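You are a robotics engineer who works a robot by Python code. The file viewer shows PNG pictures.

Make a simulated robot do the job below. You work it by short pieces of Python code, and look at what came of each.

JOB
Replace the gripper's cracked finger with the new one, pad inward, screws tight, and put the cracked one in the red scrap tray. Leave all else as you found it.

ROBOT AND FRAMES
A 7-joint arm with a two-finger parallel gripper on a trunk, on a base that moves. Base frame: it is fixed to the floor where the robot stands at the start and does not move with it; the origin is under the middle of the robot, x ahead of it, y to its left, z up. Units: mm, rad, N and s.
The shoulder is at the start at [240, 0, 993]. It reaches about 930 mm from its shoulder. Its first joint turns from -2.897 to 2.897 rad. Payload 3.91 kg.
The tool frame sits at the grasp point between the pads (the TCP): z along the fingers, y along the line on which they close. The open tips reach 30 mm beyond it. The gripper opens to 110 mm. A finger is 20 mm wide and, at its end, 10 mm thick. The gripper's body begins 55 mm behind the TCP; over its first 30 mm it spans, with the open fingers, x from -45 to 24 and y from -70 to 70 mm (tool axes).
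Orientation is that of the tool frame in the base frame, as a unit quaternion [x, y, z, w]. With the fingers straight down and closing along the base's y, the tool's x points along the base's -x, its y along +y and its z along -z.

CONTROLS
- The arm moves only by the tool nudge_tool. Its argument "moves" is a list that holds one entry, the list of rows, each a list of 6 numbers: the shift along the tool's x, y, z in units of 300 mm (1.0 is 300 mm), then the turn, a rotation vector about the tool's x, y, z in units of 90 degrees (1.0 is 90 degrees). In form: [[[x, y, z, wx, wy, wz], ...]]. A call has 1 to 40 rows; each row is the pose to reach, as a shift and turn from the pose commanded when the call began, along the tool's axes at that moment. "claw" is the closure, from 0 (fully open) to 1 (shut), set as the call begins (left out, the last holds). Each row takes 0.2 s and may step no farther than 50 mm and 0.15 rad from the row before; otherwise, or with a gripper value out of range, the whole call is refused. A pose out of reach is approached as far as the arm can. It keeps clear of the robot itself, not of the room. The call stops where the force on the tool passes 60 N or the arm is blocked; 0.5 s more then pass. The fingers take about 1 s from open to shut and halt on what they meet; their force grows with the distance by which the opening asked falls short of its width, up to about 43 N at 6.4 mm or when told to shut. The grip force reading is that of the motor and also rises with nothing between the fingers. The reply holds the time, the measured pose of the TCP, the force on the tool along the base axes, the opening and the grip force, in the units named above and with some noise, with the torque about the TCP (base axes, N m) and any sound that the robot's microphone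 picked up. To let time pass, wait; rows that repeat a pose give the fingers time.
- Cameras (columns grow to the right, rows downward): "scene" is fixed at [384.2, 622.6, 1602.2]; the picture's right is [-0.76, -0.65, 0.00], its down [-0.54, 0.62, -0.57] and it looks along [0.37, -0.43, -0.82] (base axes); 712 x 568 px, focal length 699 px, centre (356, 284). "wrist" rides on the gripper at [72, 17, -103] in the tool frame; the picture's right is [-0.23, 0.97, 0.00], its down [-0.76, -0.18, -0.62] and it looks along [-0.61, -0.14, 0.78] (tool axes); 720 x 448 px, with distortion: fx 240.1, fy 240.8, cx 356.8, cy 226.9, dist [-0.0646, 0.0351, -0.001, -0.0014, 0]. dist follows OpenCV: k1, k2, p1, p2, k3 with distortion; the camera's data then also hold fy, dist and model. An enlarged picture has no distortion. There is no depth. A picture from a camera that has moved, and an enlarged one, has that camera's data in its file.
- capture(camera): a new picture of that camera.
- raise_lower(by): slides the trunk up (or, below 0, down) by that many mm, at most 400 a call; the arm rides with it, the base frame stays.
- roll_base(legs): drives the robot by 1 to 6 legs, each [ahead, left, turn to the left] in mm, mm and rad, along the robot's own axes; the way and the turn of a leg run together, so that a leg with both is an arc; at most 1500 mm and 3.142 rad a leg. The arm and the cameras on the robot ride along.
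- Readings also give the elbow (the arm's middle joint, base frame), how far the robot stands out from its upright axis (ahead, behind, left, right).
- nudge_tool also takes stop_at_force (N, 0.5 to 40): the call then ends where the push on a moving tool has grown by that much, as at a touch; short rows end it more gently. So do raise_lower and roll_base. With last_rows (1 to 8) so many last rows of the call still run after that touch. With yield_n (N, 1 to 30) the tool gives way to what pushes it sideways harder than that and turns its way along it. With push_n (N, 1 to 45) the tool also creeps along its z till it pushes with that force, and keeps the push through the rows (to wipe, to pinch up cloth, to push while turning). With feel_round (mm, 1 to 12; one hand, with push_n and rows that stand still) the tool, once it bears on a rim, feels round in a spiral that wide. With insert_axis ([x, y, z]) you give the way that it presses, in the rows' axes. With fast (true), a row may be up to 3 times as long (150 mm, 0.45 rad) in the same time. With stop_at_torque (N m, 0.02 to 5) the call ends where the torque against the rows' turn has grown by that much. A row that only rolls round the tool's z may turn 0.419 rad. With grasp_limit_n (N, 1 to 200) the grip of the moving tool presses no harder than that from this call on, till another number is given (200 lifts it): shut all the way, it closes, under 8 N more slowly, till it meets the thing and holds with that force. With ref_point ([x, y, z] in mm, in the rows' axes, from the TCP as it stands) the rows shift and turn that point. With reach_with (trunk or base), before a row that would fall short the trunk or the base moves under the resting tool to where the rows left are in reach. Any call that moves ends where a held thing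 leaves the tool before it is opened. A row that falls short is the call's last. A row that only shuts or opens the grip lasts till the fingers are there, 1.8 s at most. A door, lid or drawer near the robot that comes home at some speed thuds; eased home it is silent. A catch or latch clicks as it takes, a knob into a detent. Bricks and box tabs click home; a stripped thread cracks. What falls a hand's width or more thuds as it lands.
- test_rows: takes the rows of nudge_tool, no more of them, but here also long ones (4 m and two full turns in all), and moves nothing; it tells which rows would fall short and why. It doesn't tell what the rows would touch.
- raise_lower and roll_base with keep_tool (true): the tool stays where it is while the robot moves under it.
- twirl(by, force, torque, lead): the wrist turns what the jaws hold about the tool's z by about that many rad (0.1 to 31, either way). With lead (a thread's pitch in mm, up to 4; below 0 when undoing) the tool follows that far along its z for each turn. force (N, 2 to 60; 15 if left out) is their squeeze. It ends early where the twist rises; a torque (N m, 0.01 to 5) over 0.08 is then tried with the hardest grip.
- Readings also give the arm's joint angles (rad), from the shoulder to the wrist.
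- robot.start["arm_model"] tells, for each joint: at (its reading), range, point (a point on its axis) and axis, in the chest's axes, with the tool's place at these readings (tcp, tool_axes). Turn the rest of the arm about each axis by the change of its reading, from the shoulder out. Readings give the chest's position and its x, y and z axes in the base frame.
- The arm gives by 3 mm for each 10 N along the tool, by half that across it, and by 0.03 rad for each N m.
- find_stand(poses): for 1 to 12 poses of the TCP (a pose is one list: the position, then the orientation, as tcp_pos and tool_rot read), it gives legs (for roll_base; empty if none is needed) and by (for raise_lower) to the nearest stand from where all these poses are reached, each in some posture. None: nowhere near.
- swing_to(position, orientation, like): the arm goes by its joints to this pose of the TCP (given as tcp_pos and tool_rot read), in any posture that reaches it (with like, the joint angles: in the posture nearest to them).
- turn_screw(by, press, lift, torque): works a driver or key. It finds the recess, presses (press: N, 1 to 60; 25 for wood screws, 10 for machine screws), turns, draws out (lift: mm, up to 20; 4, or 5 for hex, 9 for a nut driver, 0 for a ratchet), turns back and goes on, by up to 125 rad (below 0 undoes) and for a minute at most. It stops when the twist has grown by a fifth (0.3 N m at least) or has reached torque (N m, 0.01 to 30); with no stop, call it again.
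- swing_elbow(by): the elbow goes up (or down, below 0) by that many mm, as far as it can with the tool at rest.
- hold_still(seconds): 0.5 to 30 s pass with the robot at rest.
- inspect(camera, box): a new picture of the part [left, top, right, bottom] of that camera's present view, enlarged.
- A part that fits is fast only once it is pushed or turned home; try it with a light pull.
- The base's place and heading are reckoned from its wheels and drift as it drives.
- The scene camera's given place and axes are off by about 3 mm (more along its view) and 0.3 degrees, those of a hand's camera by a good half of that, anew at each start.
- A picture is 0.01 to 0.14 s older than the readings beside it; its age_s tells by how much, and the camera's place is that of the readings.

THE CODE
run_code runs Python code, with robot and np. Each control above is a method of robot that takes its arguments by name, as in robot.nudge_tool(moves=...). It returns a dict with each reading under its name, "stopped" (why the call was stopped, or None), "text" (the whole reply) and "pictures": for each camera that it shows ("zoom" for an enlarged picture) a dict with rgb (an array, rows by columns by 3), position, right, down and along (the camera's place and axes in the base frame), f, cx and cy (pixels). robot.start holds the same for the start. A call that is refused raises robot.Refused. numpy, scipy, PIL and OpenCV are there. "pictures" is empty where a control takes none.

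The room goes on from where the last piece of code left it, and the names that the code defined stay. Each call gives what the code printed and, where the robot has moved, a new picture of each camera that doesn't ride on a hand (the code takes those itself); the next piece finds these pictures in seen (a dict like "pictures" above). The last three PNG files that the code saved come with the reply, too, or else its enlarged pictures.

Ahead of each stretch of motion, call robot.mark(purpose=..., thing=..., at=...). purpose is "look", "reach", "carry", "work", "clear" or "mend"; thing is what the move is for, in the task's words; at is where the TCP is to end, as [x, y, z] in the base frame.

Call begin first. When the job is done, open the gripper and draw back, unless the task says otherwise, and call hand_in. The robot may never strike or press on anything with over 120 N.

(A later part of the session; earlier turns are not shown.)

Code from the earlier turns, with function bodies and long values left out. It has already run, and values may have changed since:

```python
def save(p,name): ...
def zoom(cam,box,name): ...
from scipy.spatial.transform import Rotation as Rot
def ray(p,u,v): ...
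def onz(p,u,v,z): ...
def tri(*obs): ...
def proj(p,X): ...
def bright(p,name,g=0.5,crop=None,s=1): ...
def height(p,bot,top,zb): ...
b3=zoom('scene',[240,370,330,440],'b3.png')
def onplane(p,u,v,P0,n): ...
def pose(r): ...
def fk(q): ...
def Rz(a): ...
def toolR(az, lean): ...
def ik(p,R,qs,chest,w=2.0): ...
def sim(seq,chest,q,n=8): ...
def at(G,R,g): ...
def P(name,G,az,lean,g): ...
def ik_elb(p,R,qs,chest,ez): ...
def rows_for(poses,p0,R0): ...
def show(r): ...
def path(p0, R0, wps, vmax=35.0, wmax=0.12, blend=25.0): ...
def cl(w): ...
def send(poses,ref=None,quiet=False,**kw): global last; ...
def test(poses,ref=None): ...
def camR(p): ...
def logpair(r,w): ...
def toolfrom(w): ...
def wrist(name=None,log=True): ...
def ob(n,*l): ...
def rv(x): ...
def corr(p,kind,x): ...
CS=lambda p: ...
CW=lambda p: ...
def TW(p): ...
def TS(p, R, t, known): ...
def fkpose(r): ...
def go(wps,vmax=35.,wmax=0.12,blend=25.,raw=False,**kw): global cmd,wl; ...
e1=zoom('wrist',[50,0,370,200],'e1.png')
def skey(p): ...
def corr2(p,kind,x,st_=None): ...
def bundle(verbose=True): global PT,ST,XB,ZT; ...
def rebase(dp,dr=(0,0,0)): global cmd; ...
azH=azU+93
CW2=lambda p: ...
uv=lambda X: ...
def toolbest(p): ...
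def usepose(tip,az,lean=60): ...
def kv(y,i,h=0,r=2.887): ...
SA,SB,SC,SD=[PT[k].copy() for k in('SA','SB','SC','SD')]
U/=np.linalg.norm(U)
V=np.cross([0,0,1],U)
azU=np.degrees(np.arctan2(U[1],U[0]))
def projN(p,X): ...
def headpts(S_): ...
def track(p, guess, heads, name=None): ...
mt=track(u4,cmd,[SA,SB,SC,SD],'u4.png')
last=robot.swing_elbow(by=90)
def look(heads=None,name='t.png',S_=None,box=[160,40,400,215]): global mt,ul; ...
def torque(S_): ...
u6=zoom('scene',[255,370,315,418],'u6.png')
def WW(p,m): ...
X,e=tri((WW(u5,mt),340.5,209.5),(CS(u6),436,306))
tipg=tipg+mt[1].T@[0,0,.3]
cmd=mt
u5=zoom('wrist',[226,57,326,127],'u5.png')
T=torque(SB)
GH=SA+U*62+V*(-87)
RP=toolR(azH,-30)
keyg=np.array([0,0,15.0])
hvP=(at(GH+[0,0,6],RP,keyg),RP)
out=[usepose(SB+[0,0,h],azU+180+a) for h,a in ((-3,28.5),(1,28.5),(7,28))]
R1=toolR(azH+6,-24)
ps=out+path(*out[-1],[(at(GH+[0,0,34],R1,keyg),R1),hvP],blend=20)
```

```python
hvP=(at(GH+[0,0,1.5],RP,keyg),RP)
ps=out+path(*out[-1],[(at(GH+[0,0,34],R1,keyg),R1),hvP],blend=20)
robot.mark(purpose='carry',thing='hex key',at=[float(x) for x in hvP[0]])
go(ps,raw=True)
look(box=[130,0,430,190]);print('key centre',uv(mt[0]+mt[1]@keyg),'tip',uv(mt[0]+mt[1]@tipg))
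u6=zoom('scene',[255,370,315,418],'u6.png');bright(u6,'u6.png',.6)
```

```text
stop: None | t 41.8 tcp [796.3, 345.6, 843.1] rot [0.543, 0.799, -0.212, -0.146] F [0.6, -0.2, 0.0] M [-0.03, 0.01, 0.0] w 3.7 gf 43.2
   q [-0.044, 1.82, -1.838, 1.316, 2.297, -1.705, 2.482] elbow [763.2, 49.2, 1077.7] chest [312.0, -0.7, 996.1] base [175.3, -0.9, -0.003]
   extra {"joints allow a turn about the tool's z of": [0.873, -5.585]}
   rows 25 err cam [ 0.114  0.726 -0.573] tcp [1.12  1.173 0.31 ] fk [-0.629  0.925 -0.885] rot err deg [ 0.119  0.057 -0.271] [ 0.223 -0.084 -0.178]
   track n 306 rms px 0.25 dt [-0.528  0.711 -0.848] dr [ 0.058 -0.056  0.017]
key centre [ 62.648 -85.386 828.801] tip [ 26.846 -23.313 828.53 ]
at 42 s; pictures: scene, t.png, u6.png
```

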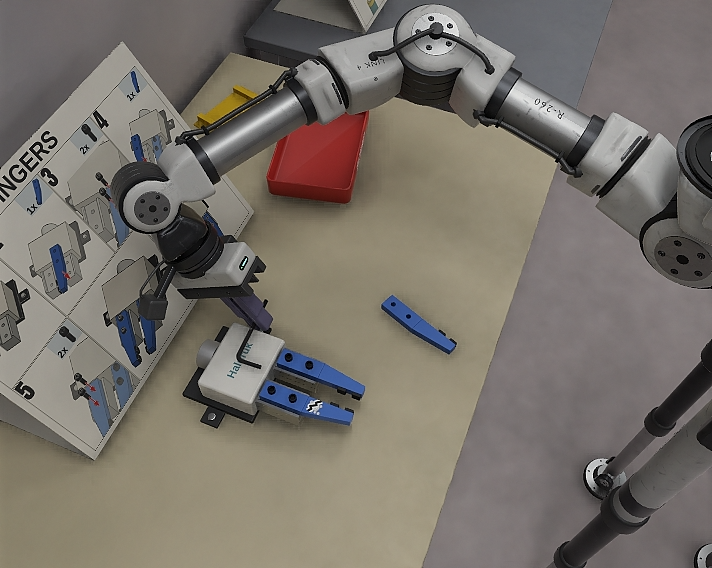

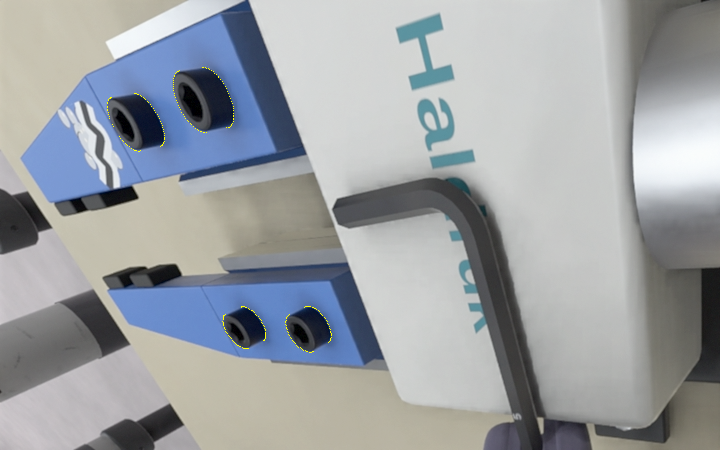

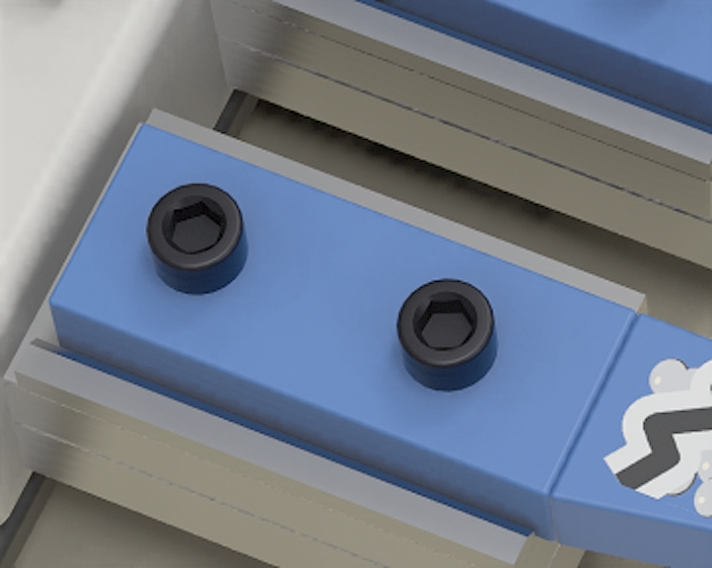

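```python
PARK=(mt[0].copy(),mt[1].copy())
cmd=(cmd[0]+0.6*(mt[0]-cmd[0]),cmd[1])
back=(cmd[0]-26*cmd[1][:,2],cmd[1])
robot.mark(purpose='clear',thing='hex key',at=[float(x) for x in back[0]])
go([cmd]+path(*cmd,[back],vmax=20),raw=True,claw=cl(19))
RV=toolR(azU+120,0)
tg=(SA+[0,0,30+1.5],RV)
robot.mark(purpose='reach',thing='rear screw',at=[float(x) for x in tg[0]])
go([(cmd[0]+[0,0,14],toolR(azH+2,-26)),(SA+[0,0,45],RV),tg],vmax=25,blend=12)
look(box=[180,40,540,265]);print('tips',uv(mt[0]+mt[1]@[0,0,30]),'z axis',mt[1][:,2])
```

```text
stop: None | t 43.4 tcp [808.7, 349.9, 865.6] rot [0.542, 0.8, -0.211, -0.15] F [0.5, -0.8, 0.2] M [-0.04, -0.01, -0.03] w 19.2 gf 0.1
   q [-0.066, 1.845, -1.831, 1.244, 2.325, -1.754, 2.449] elbow [757.7, 57.9, 1084.0] chest [312.0, -0.8, 996.6] base [175.3, -0.9, -0.003]
   extra {"joints allow a turn about the tool's z of": [0.873, -5.585]}
   rows 4 err cam [0.836 0.718 0.863] tcp [ 1.391 -0.336  0.881] fk [-0.783 -0.438  1.771] rot err deg [ 0.627  0.339 -0.24 ] [ 0.604  0.228 -0.139]
stop: None | t 45.7 tcp [700.9, 403.1, 866.1] rot [0.355, 0.935, 0.004, -0.001] F [-0.1, -0.6, -0.9] M [-0.01, 0.02, 0.0] w 19.2 gf 0.0
   q [-0.03, 1.899, -1.635, 1.812, 1.874, -1.426, 2.536] elbow [752.8, 44.1, 1110.9] chest [312.0, -0.8, 996.1] base [175.3, -0.9, -0.003]
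   extra {"joints allow a turn about the tool's z of": [0.524, -5.585]}
   rows 9 err cam [-1.704 -0.853  1.945] tcp [-0.633 -0.997  1.608] fk [-1.632 -1.574  2.038] rot err deg [ 0.516  0.164 -0.25 ] [ 0.469 -0.054 -0.336]
   track n 159 rms px 0.26 dt [-0.522 -0.081  0.278] dr [0.085 0.113 0.098]
tips [ -1.91   -0.094 836.549] z axis [-0.003  0.01  -1.   ]
at 46 s; pictures: scene, t.png
```

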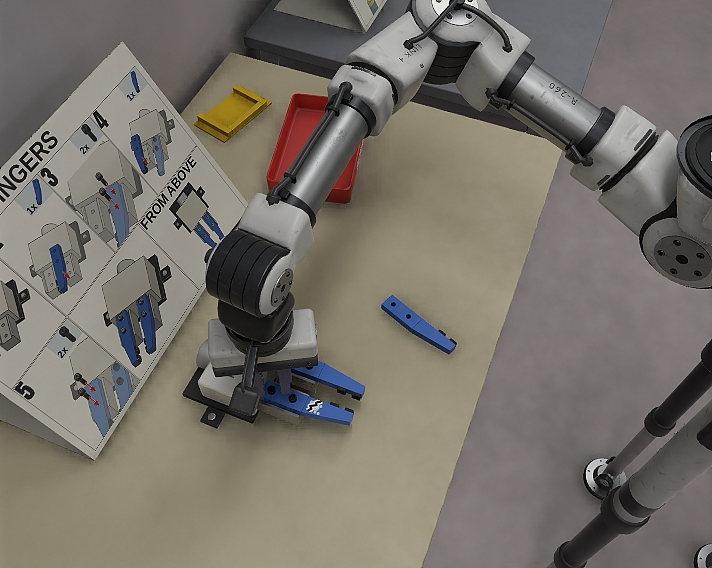

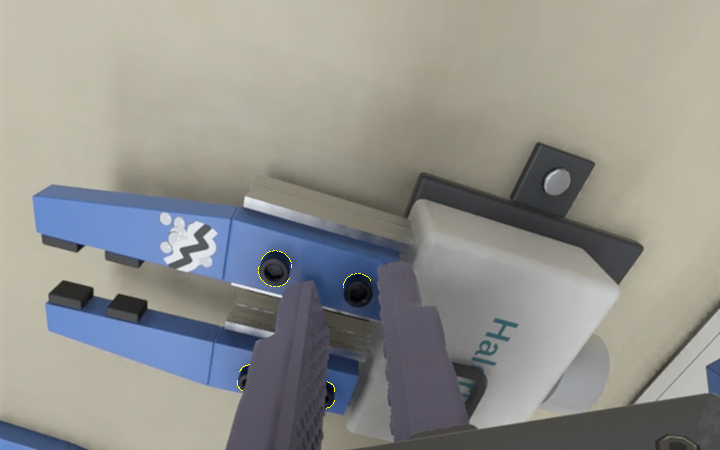

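```python
cmd=mt
def over(S_,z,R): return (np.array([S_[0],S_[1],z+30.]),R)
ps=[over(SA,z,RV) for z in (835,831,828.2)]
robot.mark(purpose='reach',thing='rear screw',at=[float(x) for x in ps[-1][0]])
go(ps,raw=True)
look(box=[270,130,450,255]);print('tips',uv(mt[0]+mt[1]@[0,0,30]),'z axis',mt[1][:,2])
u6=zoom('scene',[245,360,305,410],'u6.png');bright(u6,'u6.png',.6)
```

```text
stop: None | t 46.5 tcp [704.0, 403.3, 858.5] rot [0.354, 0.935, -0.002, 0.0] F [0.1, 0.1, 0.6] M [0.0, 0.04, -0.02] w 19.2 gf 0.2
   q [-0.042, 1.888, -1.653, 1.796, 1.866, -1.429, 2.529] elbow [751.2, 51.6, 1106.4] chest [312.0, -0.7, 996.1] base [175.3, -0.9, -0.003]
   extra {"joints allow a turn about the tool's z of": [0.524, -5.585]}
   rows 3 err cam [ 1.633 -0.076 -0.916] tcp [ 2.467 -0.797  0.3  ] fk [ 1.794 -0.178  0.04 ] rot err deg [-0.29   0.163 -0.215] [-0.215  0.081 -0.229]
   track n 144 rms px 0.26 dt [-0.481  0.889  0.149] dr [ 0.205  0.274 -0.082]
tips [  1.427  -0.032 828.041] z axis [-0.007 -0.001 -1.   ]
at 47 s; pictures: scene, t.png, u6.png
```

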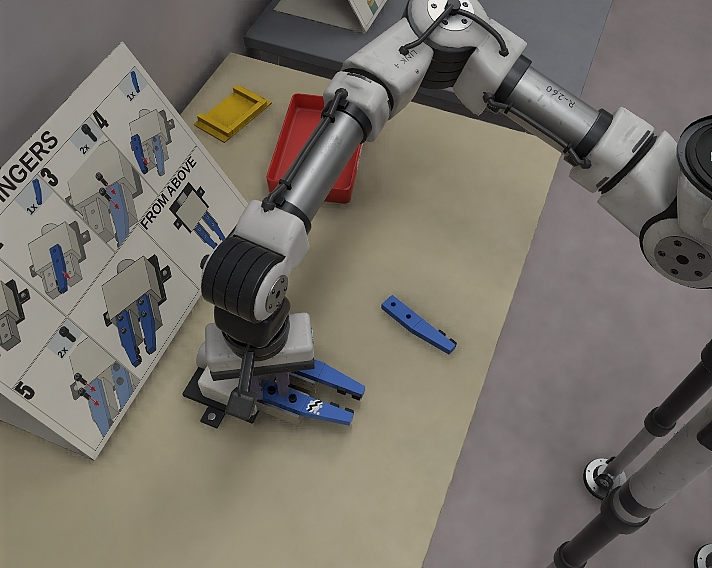

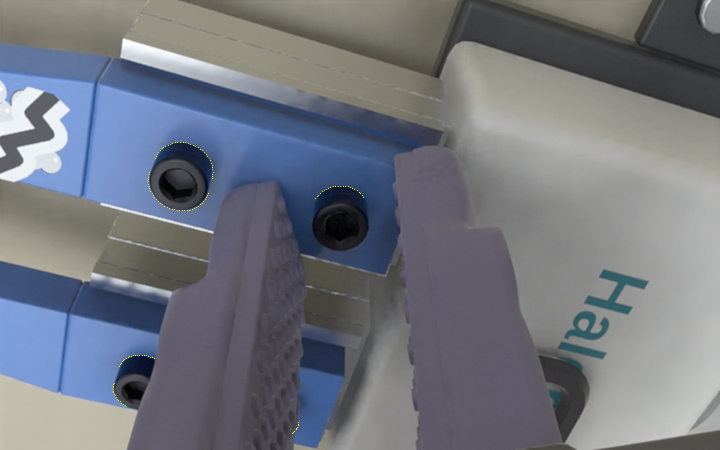

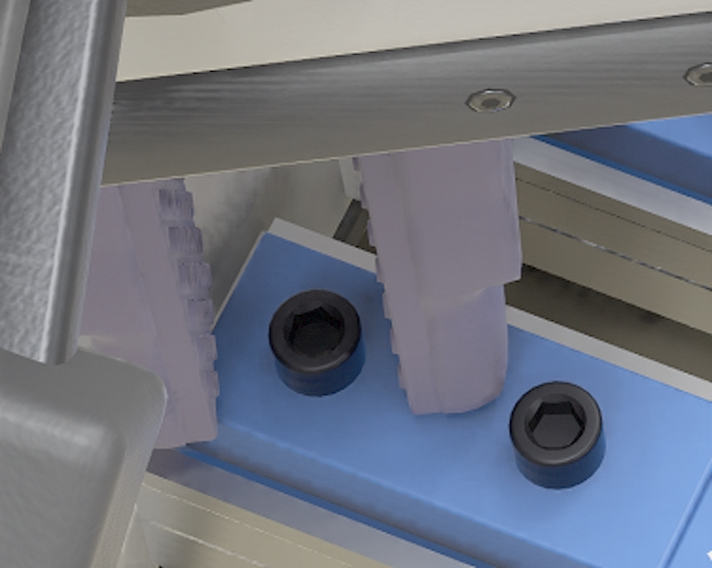

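```python
cmd=(cmd[0]+1.1*U,cmd[1])
tg=over(SA,828.2,RV)
robot.mark(purpose='work',thing='rear screw',at=[float(x) for x in tg[0]+[0,0,5]])
go([tg]*3,raw=True,claw=1.0,grasp_limit_n=15)
look(box=[270,130,450,255],name=None);print('tips',uv(mt[0]+mt[1]@[0,0,30]))
last=robot.twirl(by=-31,force=15,lead=-1.0);print(last['text'])
u5=zoom('wrist',[270,130,450,255],'u5.png');bright(u5,'u5.png',.6)
u6=zoom('scene',[245,360,305,410],'u6.png');bright(u6,'u6.png',.6)
```

```text
stop: None | t 47.9 tcp [702.4, 404.2, 858.1] rot [0.354, 0.935, -0.002, 0.002] F [-1.5, -2.8, 0.2] M [0.0, 0.02, -0.03] w 8.4 gf 25.9
   q [-0.044, 1.888, -1.653, 1.801, 1.864, -1.428, 2.534] elbow [753.7, 52.9, 1105.3] chest [311.9, -0.9, 996.1] base [175.3, -0.9, -0.003]
   extra {'mean force': [-1.0, -1.3, 0.15], "joints allow a turn about the tool's z of": [0.524, -5.585]}
   rows 3 err cam [-0.122 -0.554 -0.501] tcp [ 0.867  0.103 -0.1  ] fk [-0.518 -0.12  -0.421] rot err deg [-0.251 -0.044 -0.145] [-0.295 -0.134 -0.229]
   track n 141 rms px 0.26 dt [-0.497  0.712  0.967] dr [0.653 0.085 0.017]
tips [  0.104   0.688 828.867]
t: 100.9
tcp_pos: [701.9, 403.4, 868.2]
tool_rot: [0.766, 0.643, 0.0, 0.004]
force: [-0.1, 0.3, 0.1]
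moment: [0.01, 0.0, -0.01]
gripper_width: 8.7
grip_force: 23.4
joint angles: [-0.084, 1.489, -1.3, 1.794, 1.546, -1.859, -2.674]
elbow: [766.1, 63.6, 976.2]
trunk travel left (down, up): [-509.0, 174.0]
robot x, y, heading: [175.3, -0.9, -0.003]
stands out: [658.0, 340.0, 502.0, 340.0]
chest position: [313.8, -0.1, 994.3]
chest axes: [[1.0, 0.0008, 0.0], [-0.0008, 1.0, 0.0], [0.0, 0.0, 1.0]]
fingers rolled: -27.227
strokes: 9
stopped: it has come off its thread and is still held
at 101 s; pictures: scene, u5.png, u6.png
```

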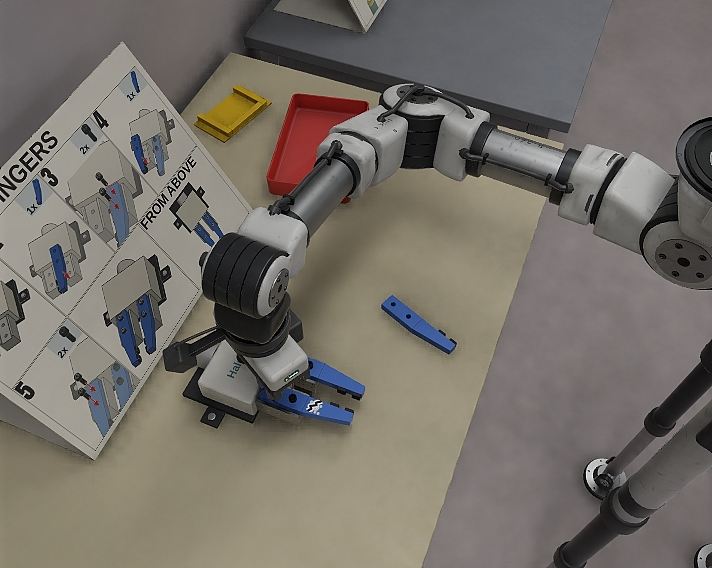

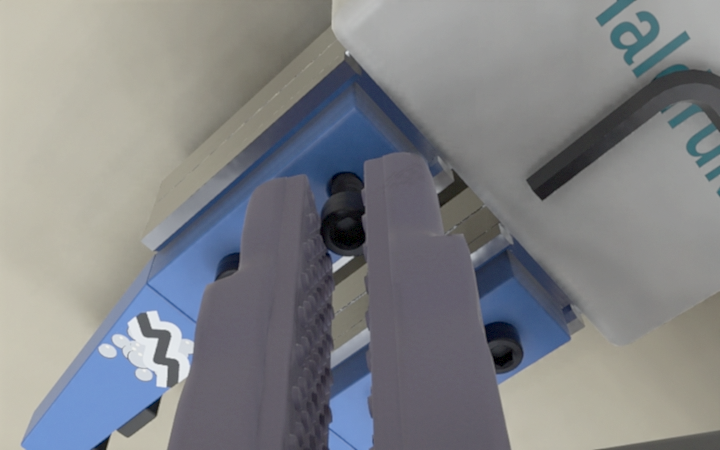

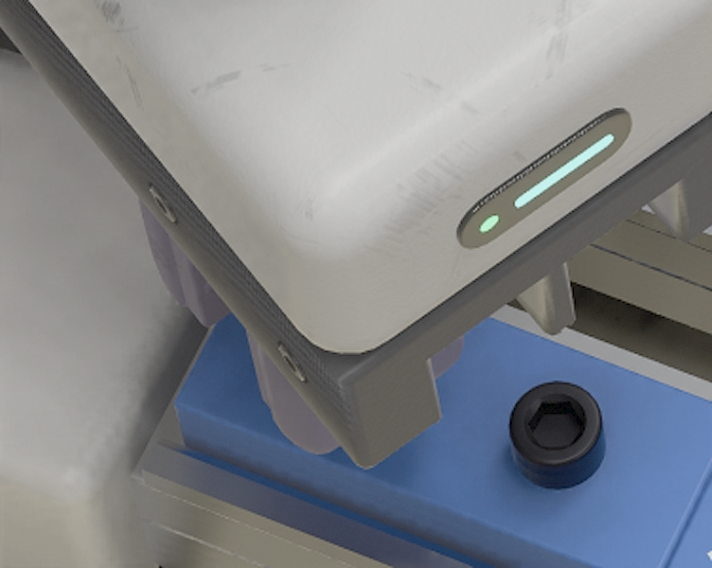

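```python
def meas():
    w=wrist();a=toolfrom(w);b=pose(last);f=fkpose(last)
    return ((a[0]+b[0]+f[0])/3-[0.5,0,0],Rot.from_matrix([a[1],b[1]]).mean().as_matrix())
def azof(R): return np.degrees(np.arctan2(R[1,0],R[0,0]))
cmd=meas();print(cmd[0],azof(cmd[1]))
HA,HB=PT['nf_hole_root'].copy(),PT['nf_hole2'].copy();print(HA,HB)
RN=toolR(-55,0)
tg=over(HA,791.3+26,RN)
up=(cmd[0]+[0,0,20],cmd[1])
ps=path(*cmd,[(cmd[0]+[0,0,12],cmd[1])],vmax=8)[:-1]+path(cmd[0]+[0,0,10],cmd[1],[(cmd[0]+[0,0,32],cmd[1]),over(HA+[0,40,0],850,toolR(-35,0)),over(HA,828,RN),tg],vmax=30,wmax=.13,blend=14)
print(np.round([np.r_[uv(p+R@[0,0,51]),azof(R)] for p,R in ps]));test(ps,cmd)
robot.mark(purpose='carry',thing='rear screw',at=[float(x) for x in tg[0]])
go(ps,raw=True)
v1=zoom('wrist',[270,100,450,225],'v1.png');bright(v1,'v1.png',.6)
v2=zoom('scene',[365,270,435,326],'v2.png');bright(v2,'v2.png',.6)
```

```text
[702.696 403.721 867.881] 79.95934713098367
[682.712 192.119 791.299] [654.767 193.855 791.212]
[[   1.   -1.  819.   80.]
 [   1.   -1.  823.   80.]
 [   1.   -1.  827.   80.]
 [   1.   -1.  836.   80.]
 [  -0.   -4.  848.   78.]
 [  -5.  -13.  847.   71.]
 [  -9.  -23.  846.   64.]
 [ -14.  -32.  845.   57.]
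 [ -19.  -42.  844.   50.]
 [ -23.  -52.  842.   42.]
 [ -28.  -62.  841.   35.]
 [ -32.  -71.  840.   28.]
 [ -37.  -81.  839.   21.]
 [ -42.  -91.  837.   14.]
 [ -46. -100.  836.    7.]
 [ -51. -110.  835.   -0.]
 [ -55. -120.  834.   -8.]
 [ -60. -129.  832.  -15.]
 [ -65. -139.  831.  -22.]
 [ -69. -149.  830.  -29.]
 [ -74. -159.  827.  -36.]
 [ -79. -173.  820.  -43.]
 [ -83. -186.  812.  -51.]
 [ -86. -194.  804.  -55.]
 [ -86. -195.  796.  -55.]]
every row is in reach
stop: None | t 106.3 tcp [682.9, 192.4, 847.6] rot [0.888, -0.46, -0.002, 0.0] F [-0.7, 0.7, -0.3] M [-0.01, 0.01, 0.02] w 8.7 gf 23.3
   q [0.586, 1.751, -1.454, 2.367, 1.784, -1.522, -0.4] elbow [728.6, -167.1, 1060.5] chest [313.8, -0.1, 994.1] base [175.3, -0.9, -0.003]
   extra {"joints allow a turn about the tool's z of": [3.491, -2.618]}
   rows 25 err cam [ 0.498 -0.249 -0.523] tcp [0.188 0.281 0.3  ] fk [0.565 0.75  0.39 ] rot err deg [0.138 0.024 0.283] [0.106 0.203 0.23 ]
at 106 s; pictures: scene, v1.png, v2.png
```

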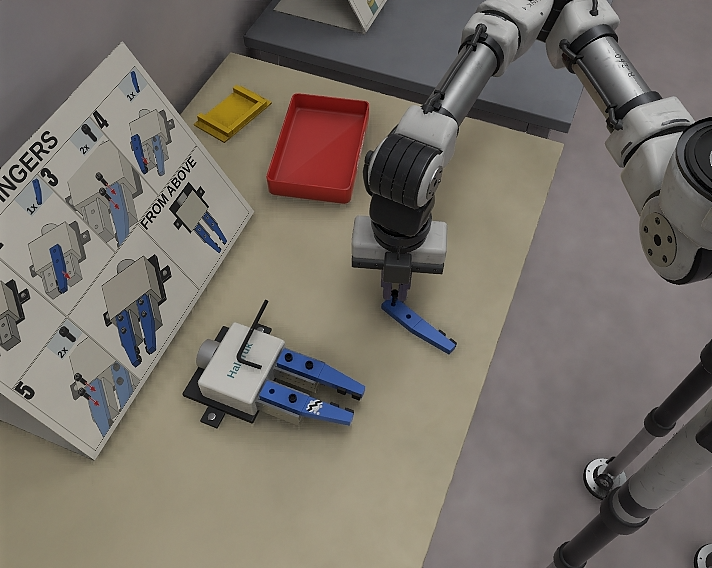

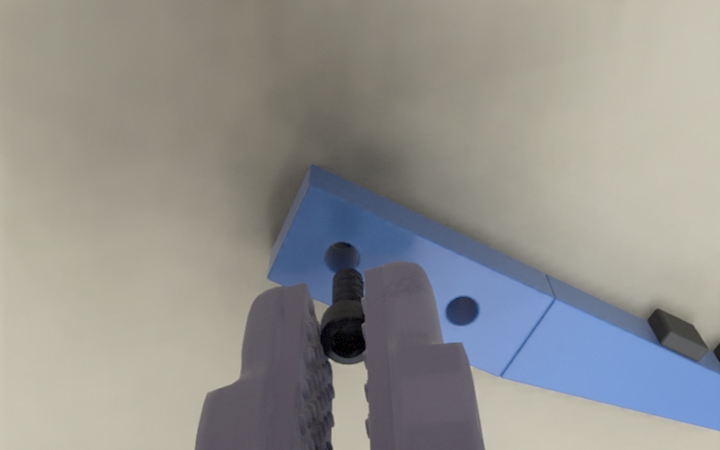

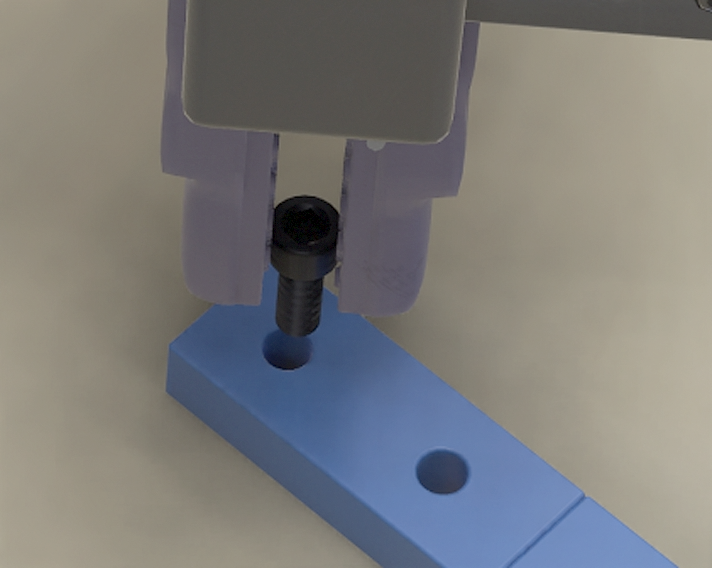

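```python
ob('nf_hole_root',('w',v1,342.5,258),('s',v2,286.5,348));ob('nf_hole2',('w',v1,462.5,310.5),('s',v2,442,471.5))
ob('nf_root_out_top',('w',v1,267,277),('s',v2,169,345));ob('nf_mid_out_top',('w',v1,501,376));ob('nf_mid_pad_top',('w',v1,555,298),('s',v2,586,496))
bundle()
print({k:PT[k] for k in('SA','SB','nf_hole_root','nf_hole2')})
tip,e=tri((CW2(v1),348,282),(CS(v2),297.5,319.5));top,e2_=tri((CW2(v1),345,338),(CS(v2),305.5,223))
m=toolbest(v1);HA,HB=PT['nf_hole_root'].copy(),PT['nf_hole2'].copy()
print('tip-hole',tip-HA,e,'top-tip',top-tip,e2_,'tool',m[0]-cmd[0],'tip in tool',m[1].T@(tip-m[0]),m[1].T@(top-m[0]))
print('hole dia',np.linalg.norm(onz(CS(v2),415,471.5,791.3)-onz(CS(v2),469,471.5,791.3)))
```

```text
x [ 1.45  -2.449 -6.275 -0.002  0.005  0.     1.508  0.193  0.76   0.001
 -0.001 -0.     0.338 -0.073 -0.002 -0.042  0.013  0.062] ZT 778.9755374731958 rms 0.459428930782355
[[-0.099  0.214  0.55  -0.     0.    -0.   ]
 [-0.078 -0.206  0.606  0.     0.    -0.002]
 [-0.2   -0.241  0.098 -0.     0.    -0.   ]
 [-1.073  0.044  0.276  0.     0.001  0.   ]
 [ 0.242 -0.071 -0.606 -0.     0.    -0.   ]
 [-0.119  0.186  0.003  0.    -0.001  0.   ]
 [-0.386 -0.651 -0.125  0.     0.    -0.   ]
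 [ 1.067  0.2   -0.432  0.    -0.     0.   ]]
big [('tback', 's', array([-1.9, -0.5]))]
{'SA': array([701.818, 404.004, 832.909]), 'SB': array([675.336, 394.989, 832.804]), 'nf_hole_root': array([683.127, 192.138, 791.063]), 'nf_hole2': array([655.182, 193.754, 790.959])}
tip-hole [-1.428  0.321  8.878] [0.06546719236973786, 0.06546719236962419] top-tip [ 0.665 -0.523 22.082] [0.2001805641480314, 0.20018056414803778] tool [-0.691 -0.192 -0.205] tip in tool [-0.483 -0.026 47.156] [ 0.263 -0.276 25.072]
hole dia 7.202611353721168
at 106 s; pictures: none, as the robot has not moved
```

```python
SA,SB,SC,SD=[PT[k].copy() for k in('SA','SB','SC','SD')]
stip=np.array([-0.3,-0.05,47.15])
cmd=(m[0],rv(np.radians([.08,.08,.2]))@cmd[1])
ps=[(at(HA+[-0.2,0,h],RN,stip),RN) for h in (7,3.5,1.6)]
robot.mark(purpose='carry',thing='rear screw',at=[float(x) for x in at(HA+[0,0,-11],RN,stip)])
go(ps,raw=True)
v3=zoom('wrist',[310,150,410,212],'v3.png');bright(v3,'v3.png',.6)
v4=zoom('scene',[372,280,422,320],'v4.png');bright(v4,'v4.png',.6)
print(proj(CS(v4),HA),proj(CS(v4),HA+[0,0,1.6]),proj(CS(v4),HA+[0,0,23.6]),proj(TW(v3),stip),proj(TW(v3),stip+[0,0,1.6]))
```

```text
stop: None | t 107.3 tcp [684.1, 191.8, 840.8] rot [0.886, -0.463, 0.002, 0.001] F [-0.6, -0.2, -0.5] M [0.02, 0.03, 0.0] w 8.7 gf 23.6
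   q [0.583, 1.747, -1.475, 2.37, 1.761, -1.517, -0.387] elbow [729.8, -165.6, 1059.2] chest [313.8, -0.1, 994.1] base [175.3, -0.9, -0.003]
   extra {"joints allow a turn about the tool's z of": [3.491, -2.618]}
   rows 3 err cam [-0.038 -0.444  0.067] tcp [ 1.042 -0.064  0.987] fk [1.469 0.31  0.772] rot err deg [-0.25  -0.253 -0.228] [-0.208 -0.15  -0.181]
[302.015 344.958] [302.828 335.977] [314.236 209.92 ] [337.619 199.301] [337.598 191.601]
at 107 s; pictures: scene, v3.png, v4.png
```

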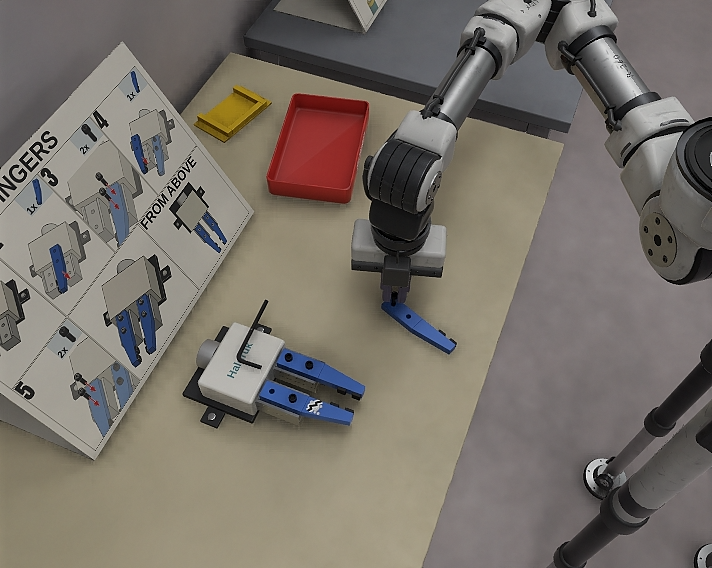

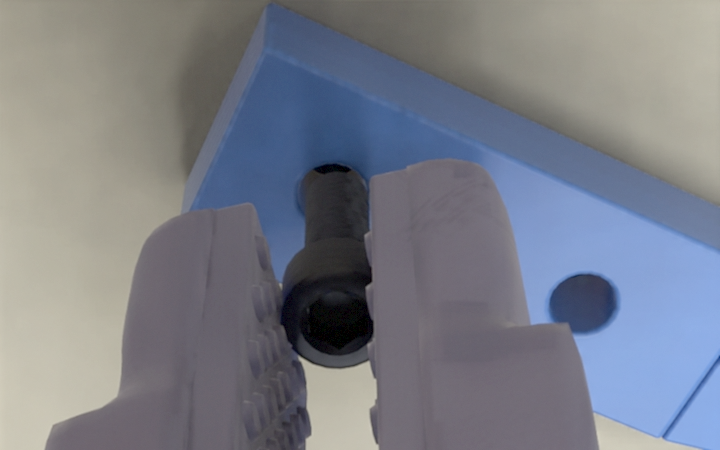

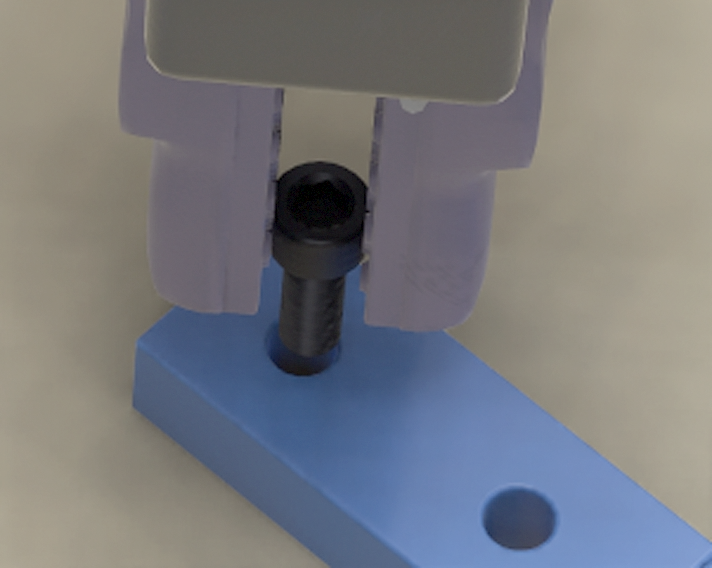

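```python
rebase([-0.2,-0.3,0.3])
ps=[(at(HA+[0,0,h],RN,stip),RN) for h in (1,-2,-6,-9.5,-11.3)]
robot.mark(purpose='carry',thing='rear screw',at=[float(x) for x in ps[-1][0]])
go(ps,raw=True,stop_at_force=4)
v3=zoom('wrist',[310,150,410,212],'v3.png');bright(v3,'v3.png',.6)
v4=zoom('scene',[372,280,422,320],'v4.png');bright(v4,'v4.png',.6)
```

```text
stop: None | t 108.8 tcp [684.8, 192.4, 828.0] rot [0.886, -0.463, 0.002, 0.0] F [-0.7, -0.4, 3.1] M [-0.03, 0.01, -0.01] w 8.7 gf 23.7
   q [0.579, 1.738, -1.511, 2.374, 1.728, -1.496, -0.384] elbow [730.4, -166.0, 1056.2] chest [313.7, -0.1, 994.6] base [175.3, -0.9, -0.003]
   extra {"joints allow a turn about the tool's z of": [3.491, -2.618]}
   rows 5 err cam [1.51  0.512 0.318] tcp [1.542 0.536 1.087] fk [1.503 1.138 1.884] rot err deg [-0.229 -0.198 -0.267] [-0.106 -0.203 -0.181]
at 109 s; pictures: scene, v3.png, v4.png
```

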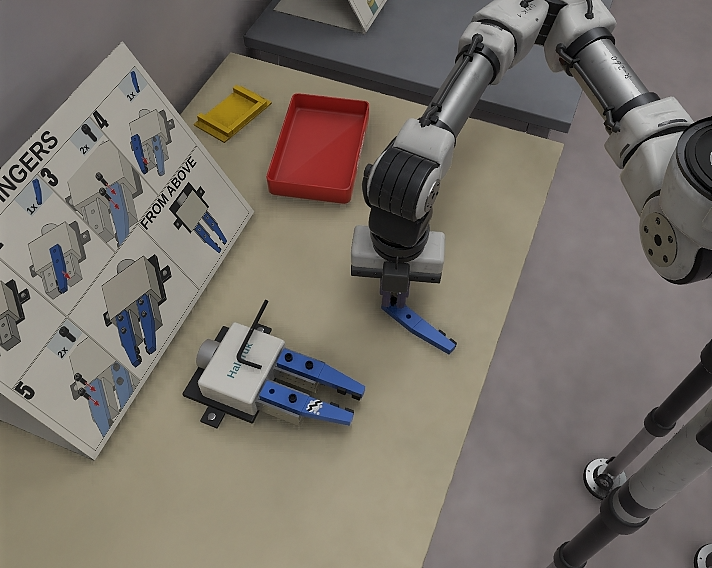

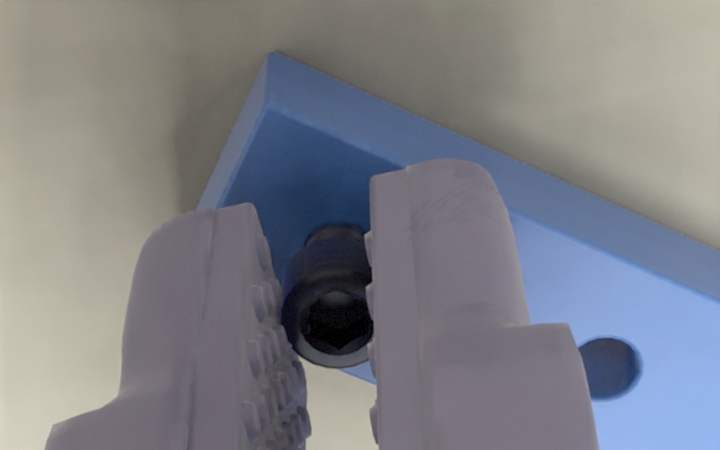

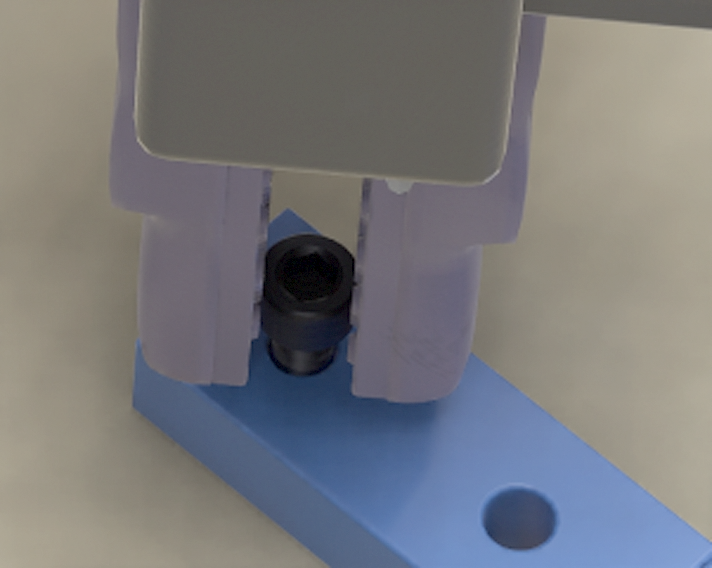

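```python
rebase([0.5,0.4,0],(-.15,-.15,-.2))
RB=toolR(-100,0)
tg=over(SB,835.5,RB)
robot.mark(purpose='reach',thing='front screw',at=[float(x) for x in over(SB,828.2,RB)[0]])
ps=[cmd]+path(*cmd,[(cmd[0]+[0,0,25],cmd[1]),over(HA+[0,60,0],852,toolR(-68,0)),over(SB,852,RB),tg],vmax=35,blend=14)
go(ps,raw=True,claw=cl(19))
def look(heads=None,name='t.png',S_=None,box=[160,40,400,215]):
    global mt,ul
    ul=robot.inspect(camera='wrist',box=box)['pictures']['zoom']
    a=toolfrom(ul);b=pose(last)
    g=((a[0]+b[0])/2,Rot.from_matrix([a[1],b[1]]).mean().as_matrix())
    t,R=track(ul,g,heads or [SA,SB,SC,SD],name)
    ref=tipg if S_ is not None else np.array([0,0,35.])
    mt=(t+R@ref-g[1]@ref,g[1])
    if S_ is not None: print('   tip off',mt[0]+mt[1]@tipg-S_,'az-azU',azof(mt[1])%360-azU)
    return mt
look([SB,SC,SD],box=[200,20,520,220]);print('tips',mt[0]+mt[1]@[0,0,30]-SB,'z axis',mt[1][:,2])
```

```text
stop: None | t 111.9 tcp [675.4, 394.3, 866.0] rot [-0.642, 0.766, 0.002, -0.002] F [0.2, 0.4, -0.2] M [-0.03, -0.05, 0.03] w 18.8 gf 0.1
   q [-0.024, 1.88, -1.599, 1.885, 1.862, -1.45, 0.492] elbow [755.6, 44.3, 1103.4] chest [313.8, -0.1, 994.7] base [175.3, -0.9, -0.003]
   extra {"joints allow a turn about the tool's z of": [2.618, -3.491]}
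   rows 11 err cam [-0.182 -1.547 -1.239] tcp [ 0.064 -0.689  0.5  ] fk [ 0.16 -0.07 -0.39] rot err deg [-0.149  0.122 -0.146] [ 0.028  0.323 -0.066]
   track n 121 rms px 0.51 dt [-1.153  0.175  0.084] dr [-0.141  0.022  0.088]
tips [-1.343 -1.061  2.411] z axis [-0.004 -0.001 -1.   ]
at 112 s; pictures: scene, t.png
```

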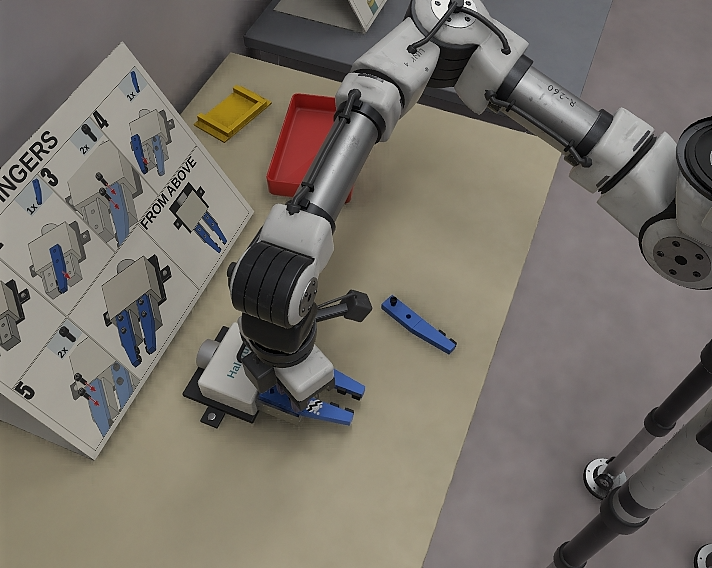

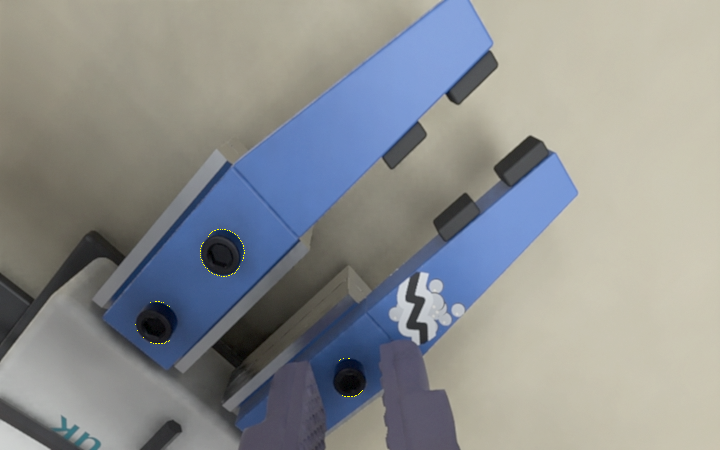

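```python
print('lip end',uv(onz(CW2(e1),88,263,818)),uv(onz(CS(b3),463,384,818)),'crease',uv(PT['cf_mid_in']),'root',uv(PT['cf_root_in']))
cmd=(cmd[0]+np.array([.7,.8,1])*(mt[0]-cmd[0]),cmd[1])
ps=[over(SB,z,RB) for z in (834,830.5,828.1)]
robot.mark(purpose='reach',thing='front screw',at=[float(x) for x in ps[-1][0]])
go(ps,raw=True)
look([SB,SC,SD],box=[200,20,520,220],name=None);off=mt[0]+mt[1]@[0,0,30]-SB;print('tips',off)
assert np.linalg.norm(off[:2])<1.0 and -5.6<off[2]<-3.8
robot.mark(purpose='work',thing='front screw',at=[float(x) for x in ps[-1][0]+[0,0,10]])
last=robot.twirl(by=-31,force=15,lead=-1.0);show(last)
u5=zoom('wrist',[230,60,510,255],'u5.png');bright(u5,'u5.png',.6)
u6=zoom('scene',[250,335,375,435],'u6.png');bright(u6,'u6.png',.8)
```

```text
lip end [-42.383 -16.28  818.   ] [-41.713  15.308 818.   ] crease [-43.962 -10.902 827.199] root [ 11.95  -11.015 827.023]
stop: None | t 112.9 tcp [676.1, 397.0, 858.4] rot [-0.643, 0.766, 0.002, -0.001] F [0.0, 0.6, 0.6] M [-0.02, 0.01, -0.02] w 18.8 gf 0.7
   q [-0.026, 1.869, -1.609, 1.881, 1.848, -1.443, 0.49] elbow [756.7, 44.1, 1098.3] chest [313.8, -0.1, 994.7] base [175.3, -0.9, -0.003]
   extra {"joints allow a turn about the tool's z of": [2.618, -3.491]}
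   rows 3 err cam [ 0.422  0.217 -0.471] tcp [0.764 2.011 0.3  ] fk [2.767 1.218 0.779] rot err deg [0.039 0.233 0.102] [0.102 0.235 0.022]
   track n 111 rms px 0.49 dt [-0.421 -0.933  0.314] dr [-0.144  0.025  0.036]
tips [ 0.034  0.13  -4.474]
stop: it has come off its thread and is still held | t 167.9 tcp [675.4, 395.4, 867.0] rot [0.758, 0.652, 0.0, 0.0] F [-0.4, -0.3, 1.0] M [-0.02, 0.02, 0.0] w 8.5 gf 14.9
   q [-0.075, 1.489, -1.297, 1.88, 1.576, -1.855, -2.618] elbow [766.3, 60.7, 967.6] chest [312.6, -1.3, 990.4] base [175.3, -0.9, -0.003]
   extra {'fingers rolled': -25.133, 'strokes': 9}
at 168 s; pictures: scene, u5.png, u6.png
```

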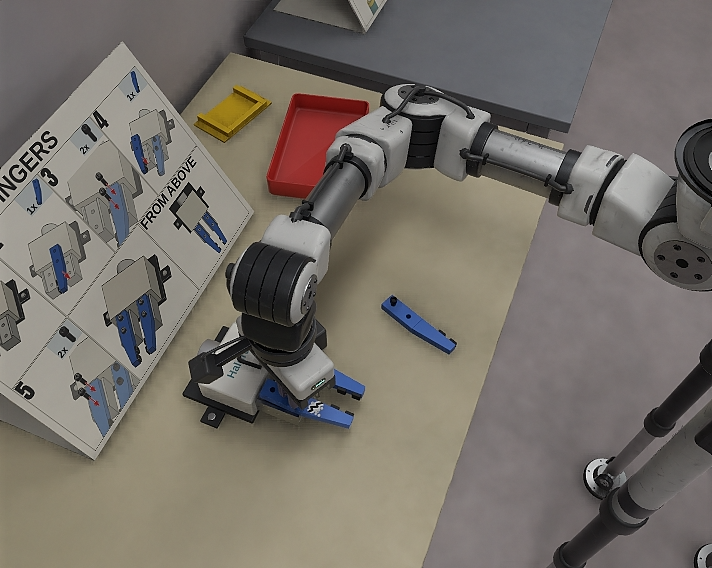

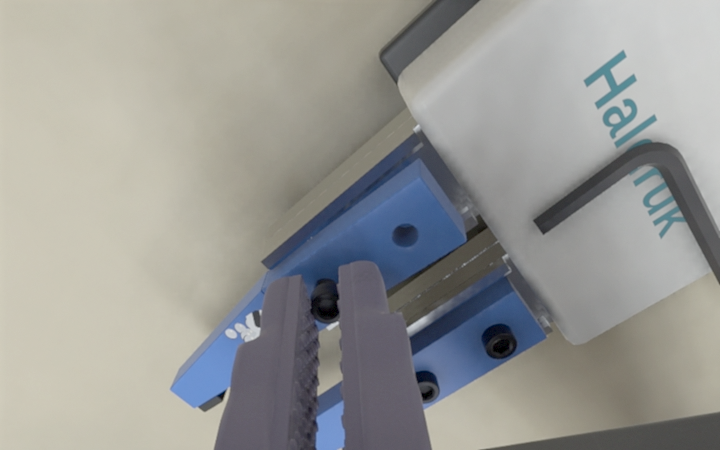

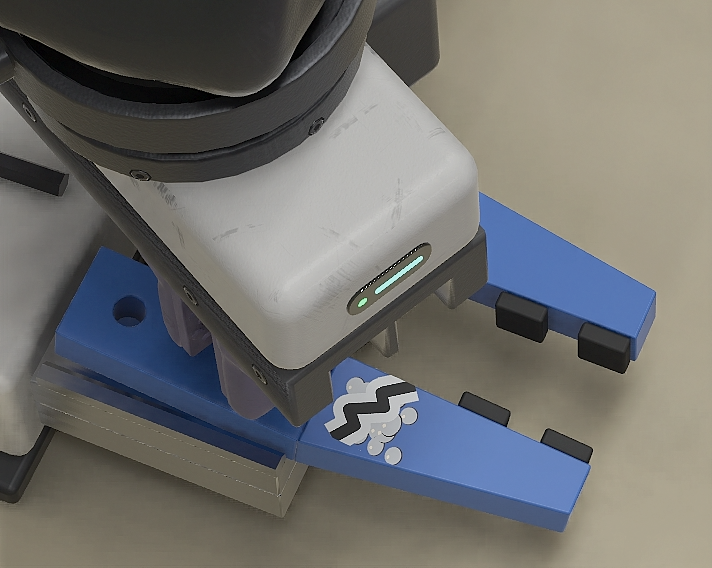

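```python
look([SC,SD],box=[230,60,510,255],name=None);print('tips',uv(mt[0]+mt[1]@[0,0,30]),azof(mt[1]))
ww=WW(u5,mt)
for n,a,b in [('holeA',(129,311),(404,235)),('root_in',(101,246),(467,240)),('root_out',(56,330),(420,174)),('tip_out',(569,509),(171,391))]:
    X,e=tri((CS(u6),*a),(ww,*b));print(n,uv(X),e)
x1=zoom('wrist',[330,90,450,205],'x1.png');bright(x1,'x1.png',.6)
x2=zoom('scene',[250,370,310,428],'x2.png');bright(x2,'x2.png',.6)
print('housing front',uv(onz(CW2(e1),385,190,815)),uv(onz(CW2(e1),303,3,815)))
```

```text
track n 59 rms px 0.24 dt [-0.172 -0.377 -1.342] dr [-0.002 -0.005  0.025]
tips [-28.562  -0.392 835.799] 81.39959056430611
holeA [ -1.718   0.49  833.445] [0.2170707967802158, 0.2170707967801562]
root_in [ 10.149 -10.726 834.392] [0.07192076341794955, 0.07192076341797922]
root_out [ 10.3    10.788 834.389] [0.41239881755810315, 0.4123988175580784]
tip_out [-101.931    0.51   818.121] [0.05861583801450832, 0.05861583801454243]
housing front [ 14.707 -16.229 815.   ] [ 15.329  15.457 815.   ]
at 168 s; pictures: x1.png, x2.png
```

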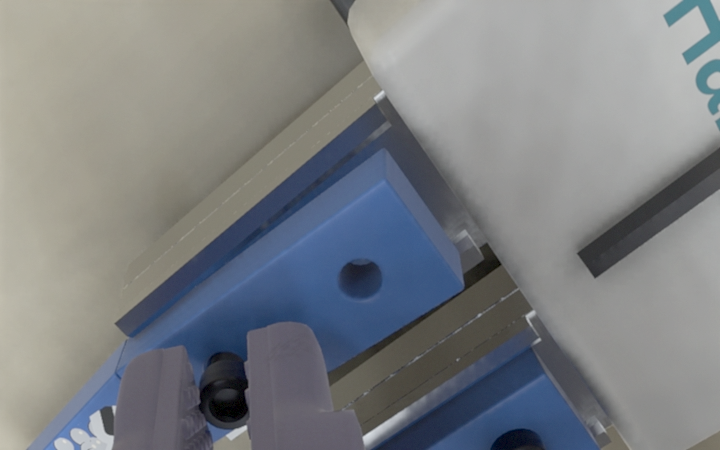

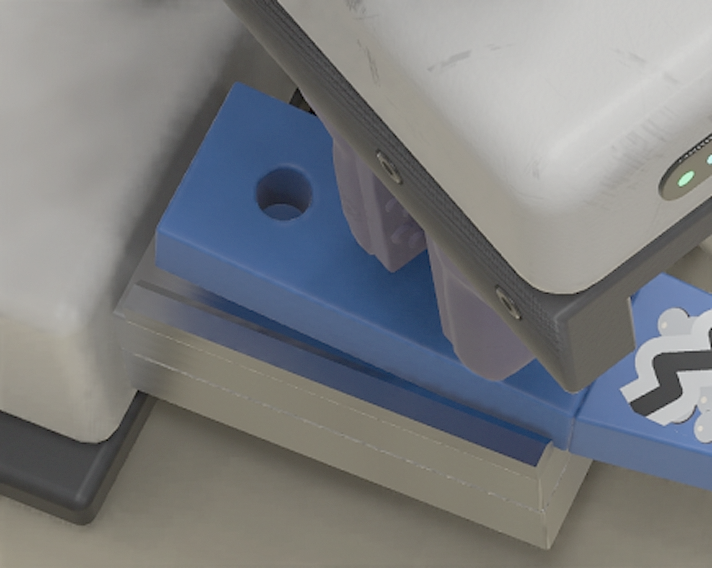

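```python
cmd=mt
ps=[(cmd[0]+U*d+V*0.3*d/3.3,cmd[1]) for d in (1.0,2.2,3.3)]
robot.mark(purpose='mend',thing='cracked finger',at=[float(x) for x in ps[-1][0]])
go(ps,raw=True)
look([SC,SD],box=[230,60,510,255],name=None);print('tips',uv(mt[0]+mt[1]@[0,0,30]))
x1=zoom('wrist',[330,90,450,205],'x1.png');bright(x1,'x1.png',.6)
x2=zoom('scene',[250,370,310,428],'x2.png');bright(x2,'x2.png',.6)
u6=zoom('scene',[250,335,375,435],'u6.png');bright(u6,'u6.png',.8)
```

```text
stop: None | t 169.0 tcp [678.1, 396.7, 867.0] rot [0.758, 0.652, 0.0, 0.0] F [-0.6, 0.5, 0.1] M [0.03, 0.03, 0.02] w 8.5 gf 15.3
   q [-0.056, 1.567, -1.365, 1.873, 1.63, -1.768, -2.628] elbow [770.2, 52.9, 998.7] chest [314.8, -0.5, 994.4] base [175.3, -0.9, -0.003]
   extra {"joints allow a turn about the tool's z of": [5.76, -0.349]}
   rows 3 err cam [-0.064  0.848  1.815] tcp [0.146 0.92  1.201] fk [1.331 0.615 1.897] rot err deg [ 0.074  0.025 -0.041] [-0.028 -0.052  0.002]
   track n 70 rms px 0.38 dt [-0.024 -0.414 -0.872] dr [ 0.007 -0.023  0.016]
tips [-25.07    0.356 836.435]
at 169 s; pictures: scene, x1.png, x2.png, u6.png
```

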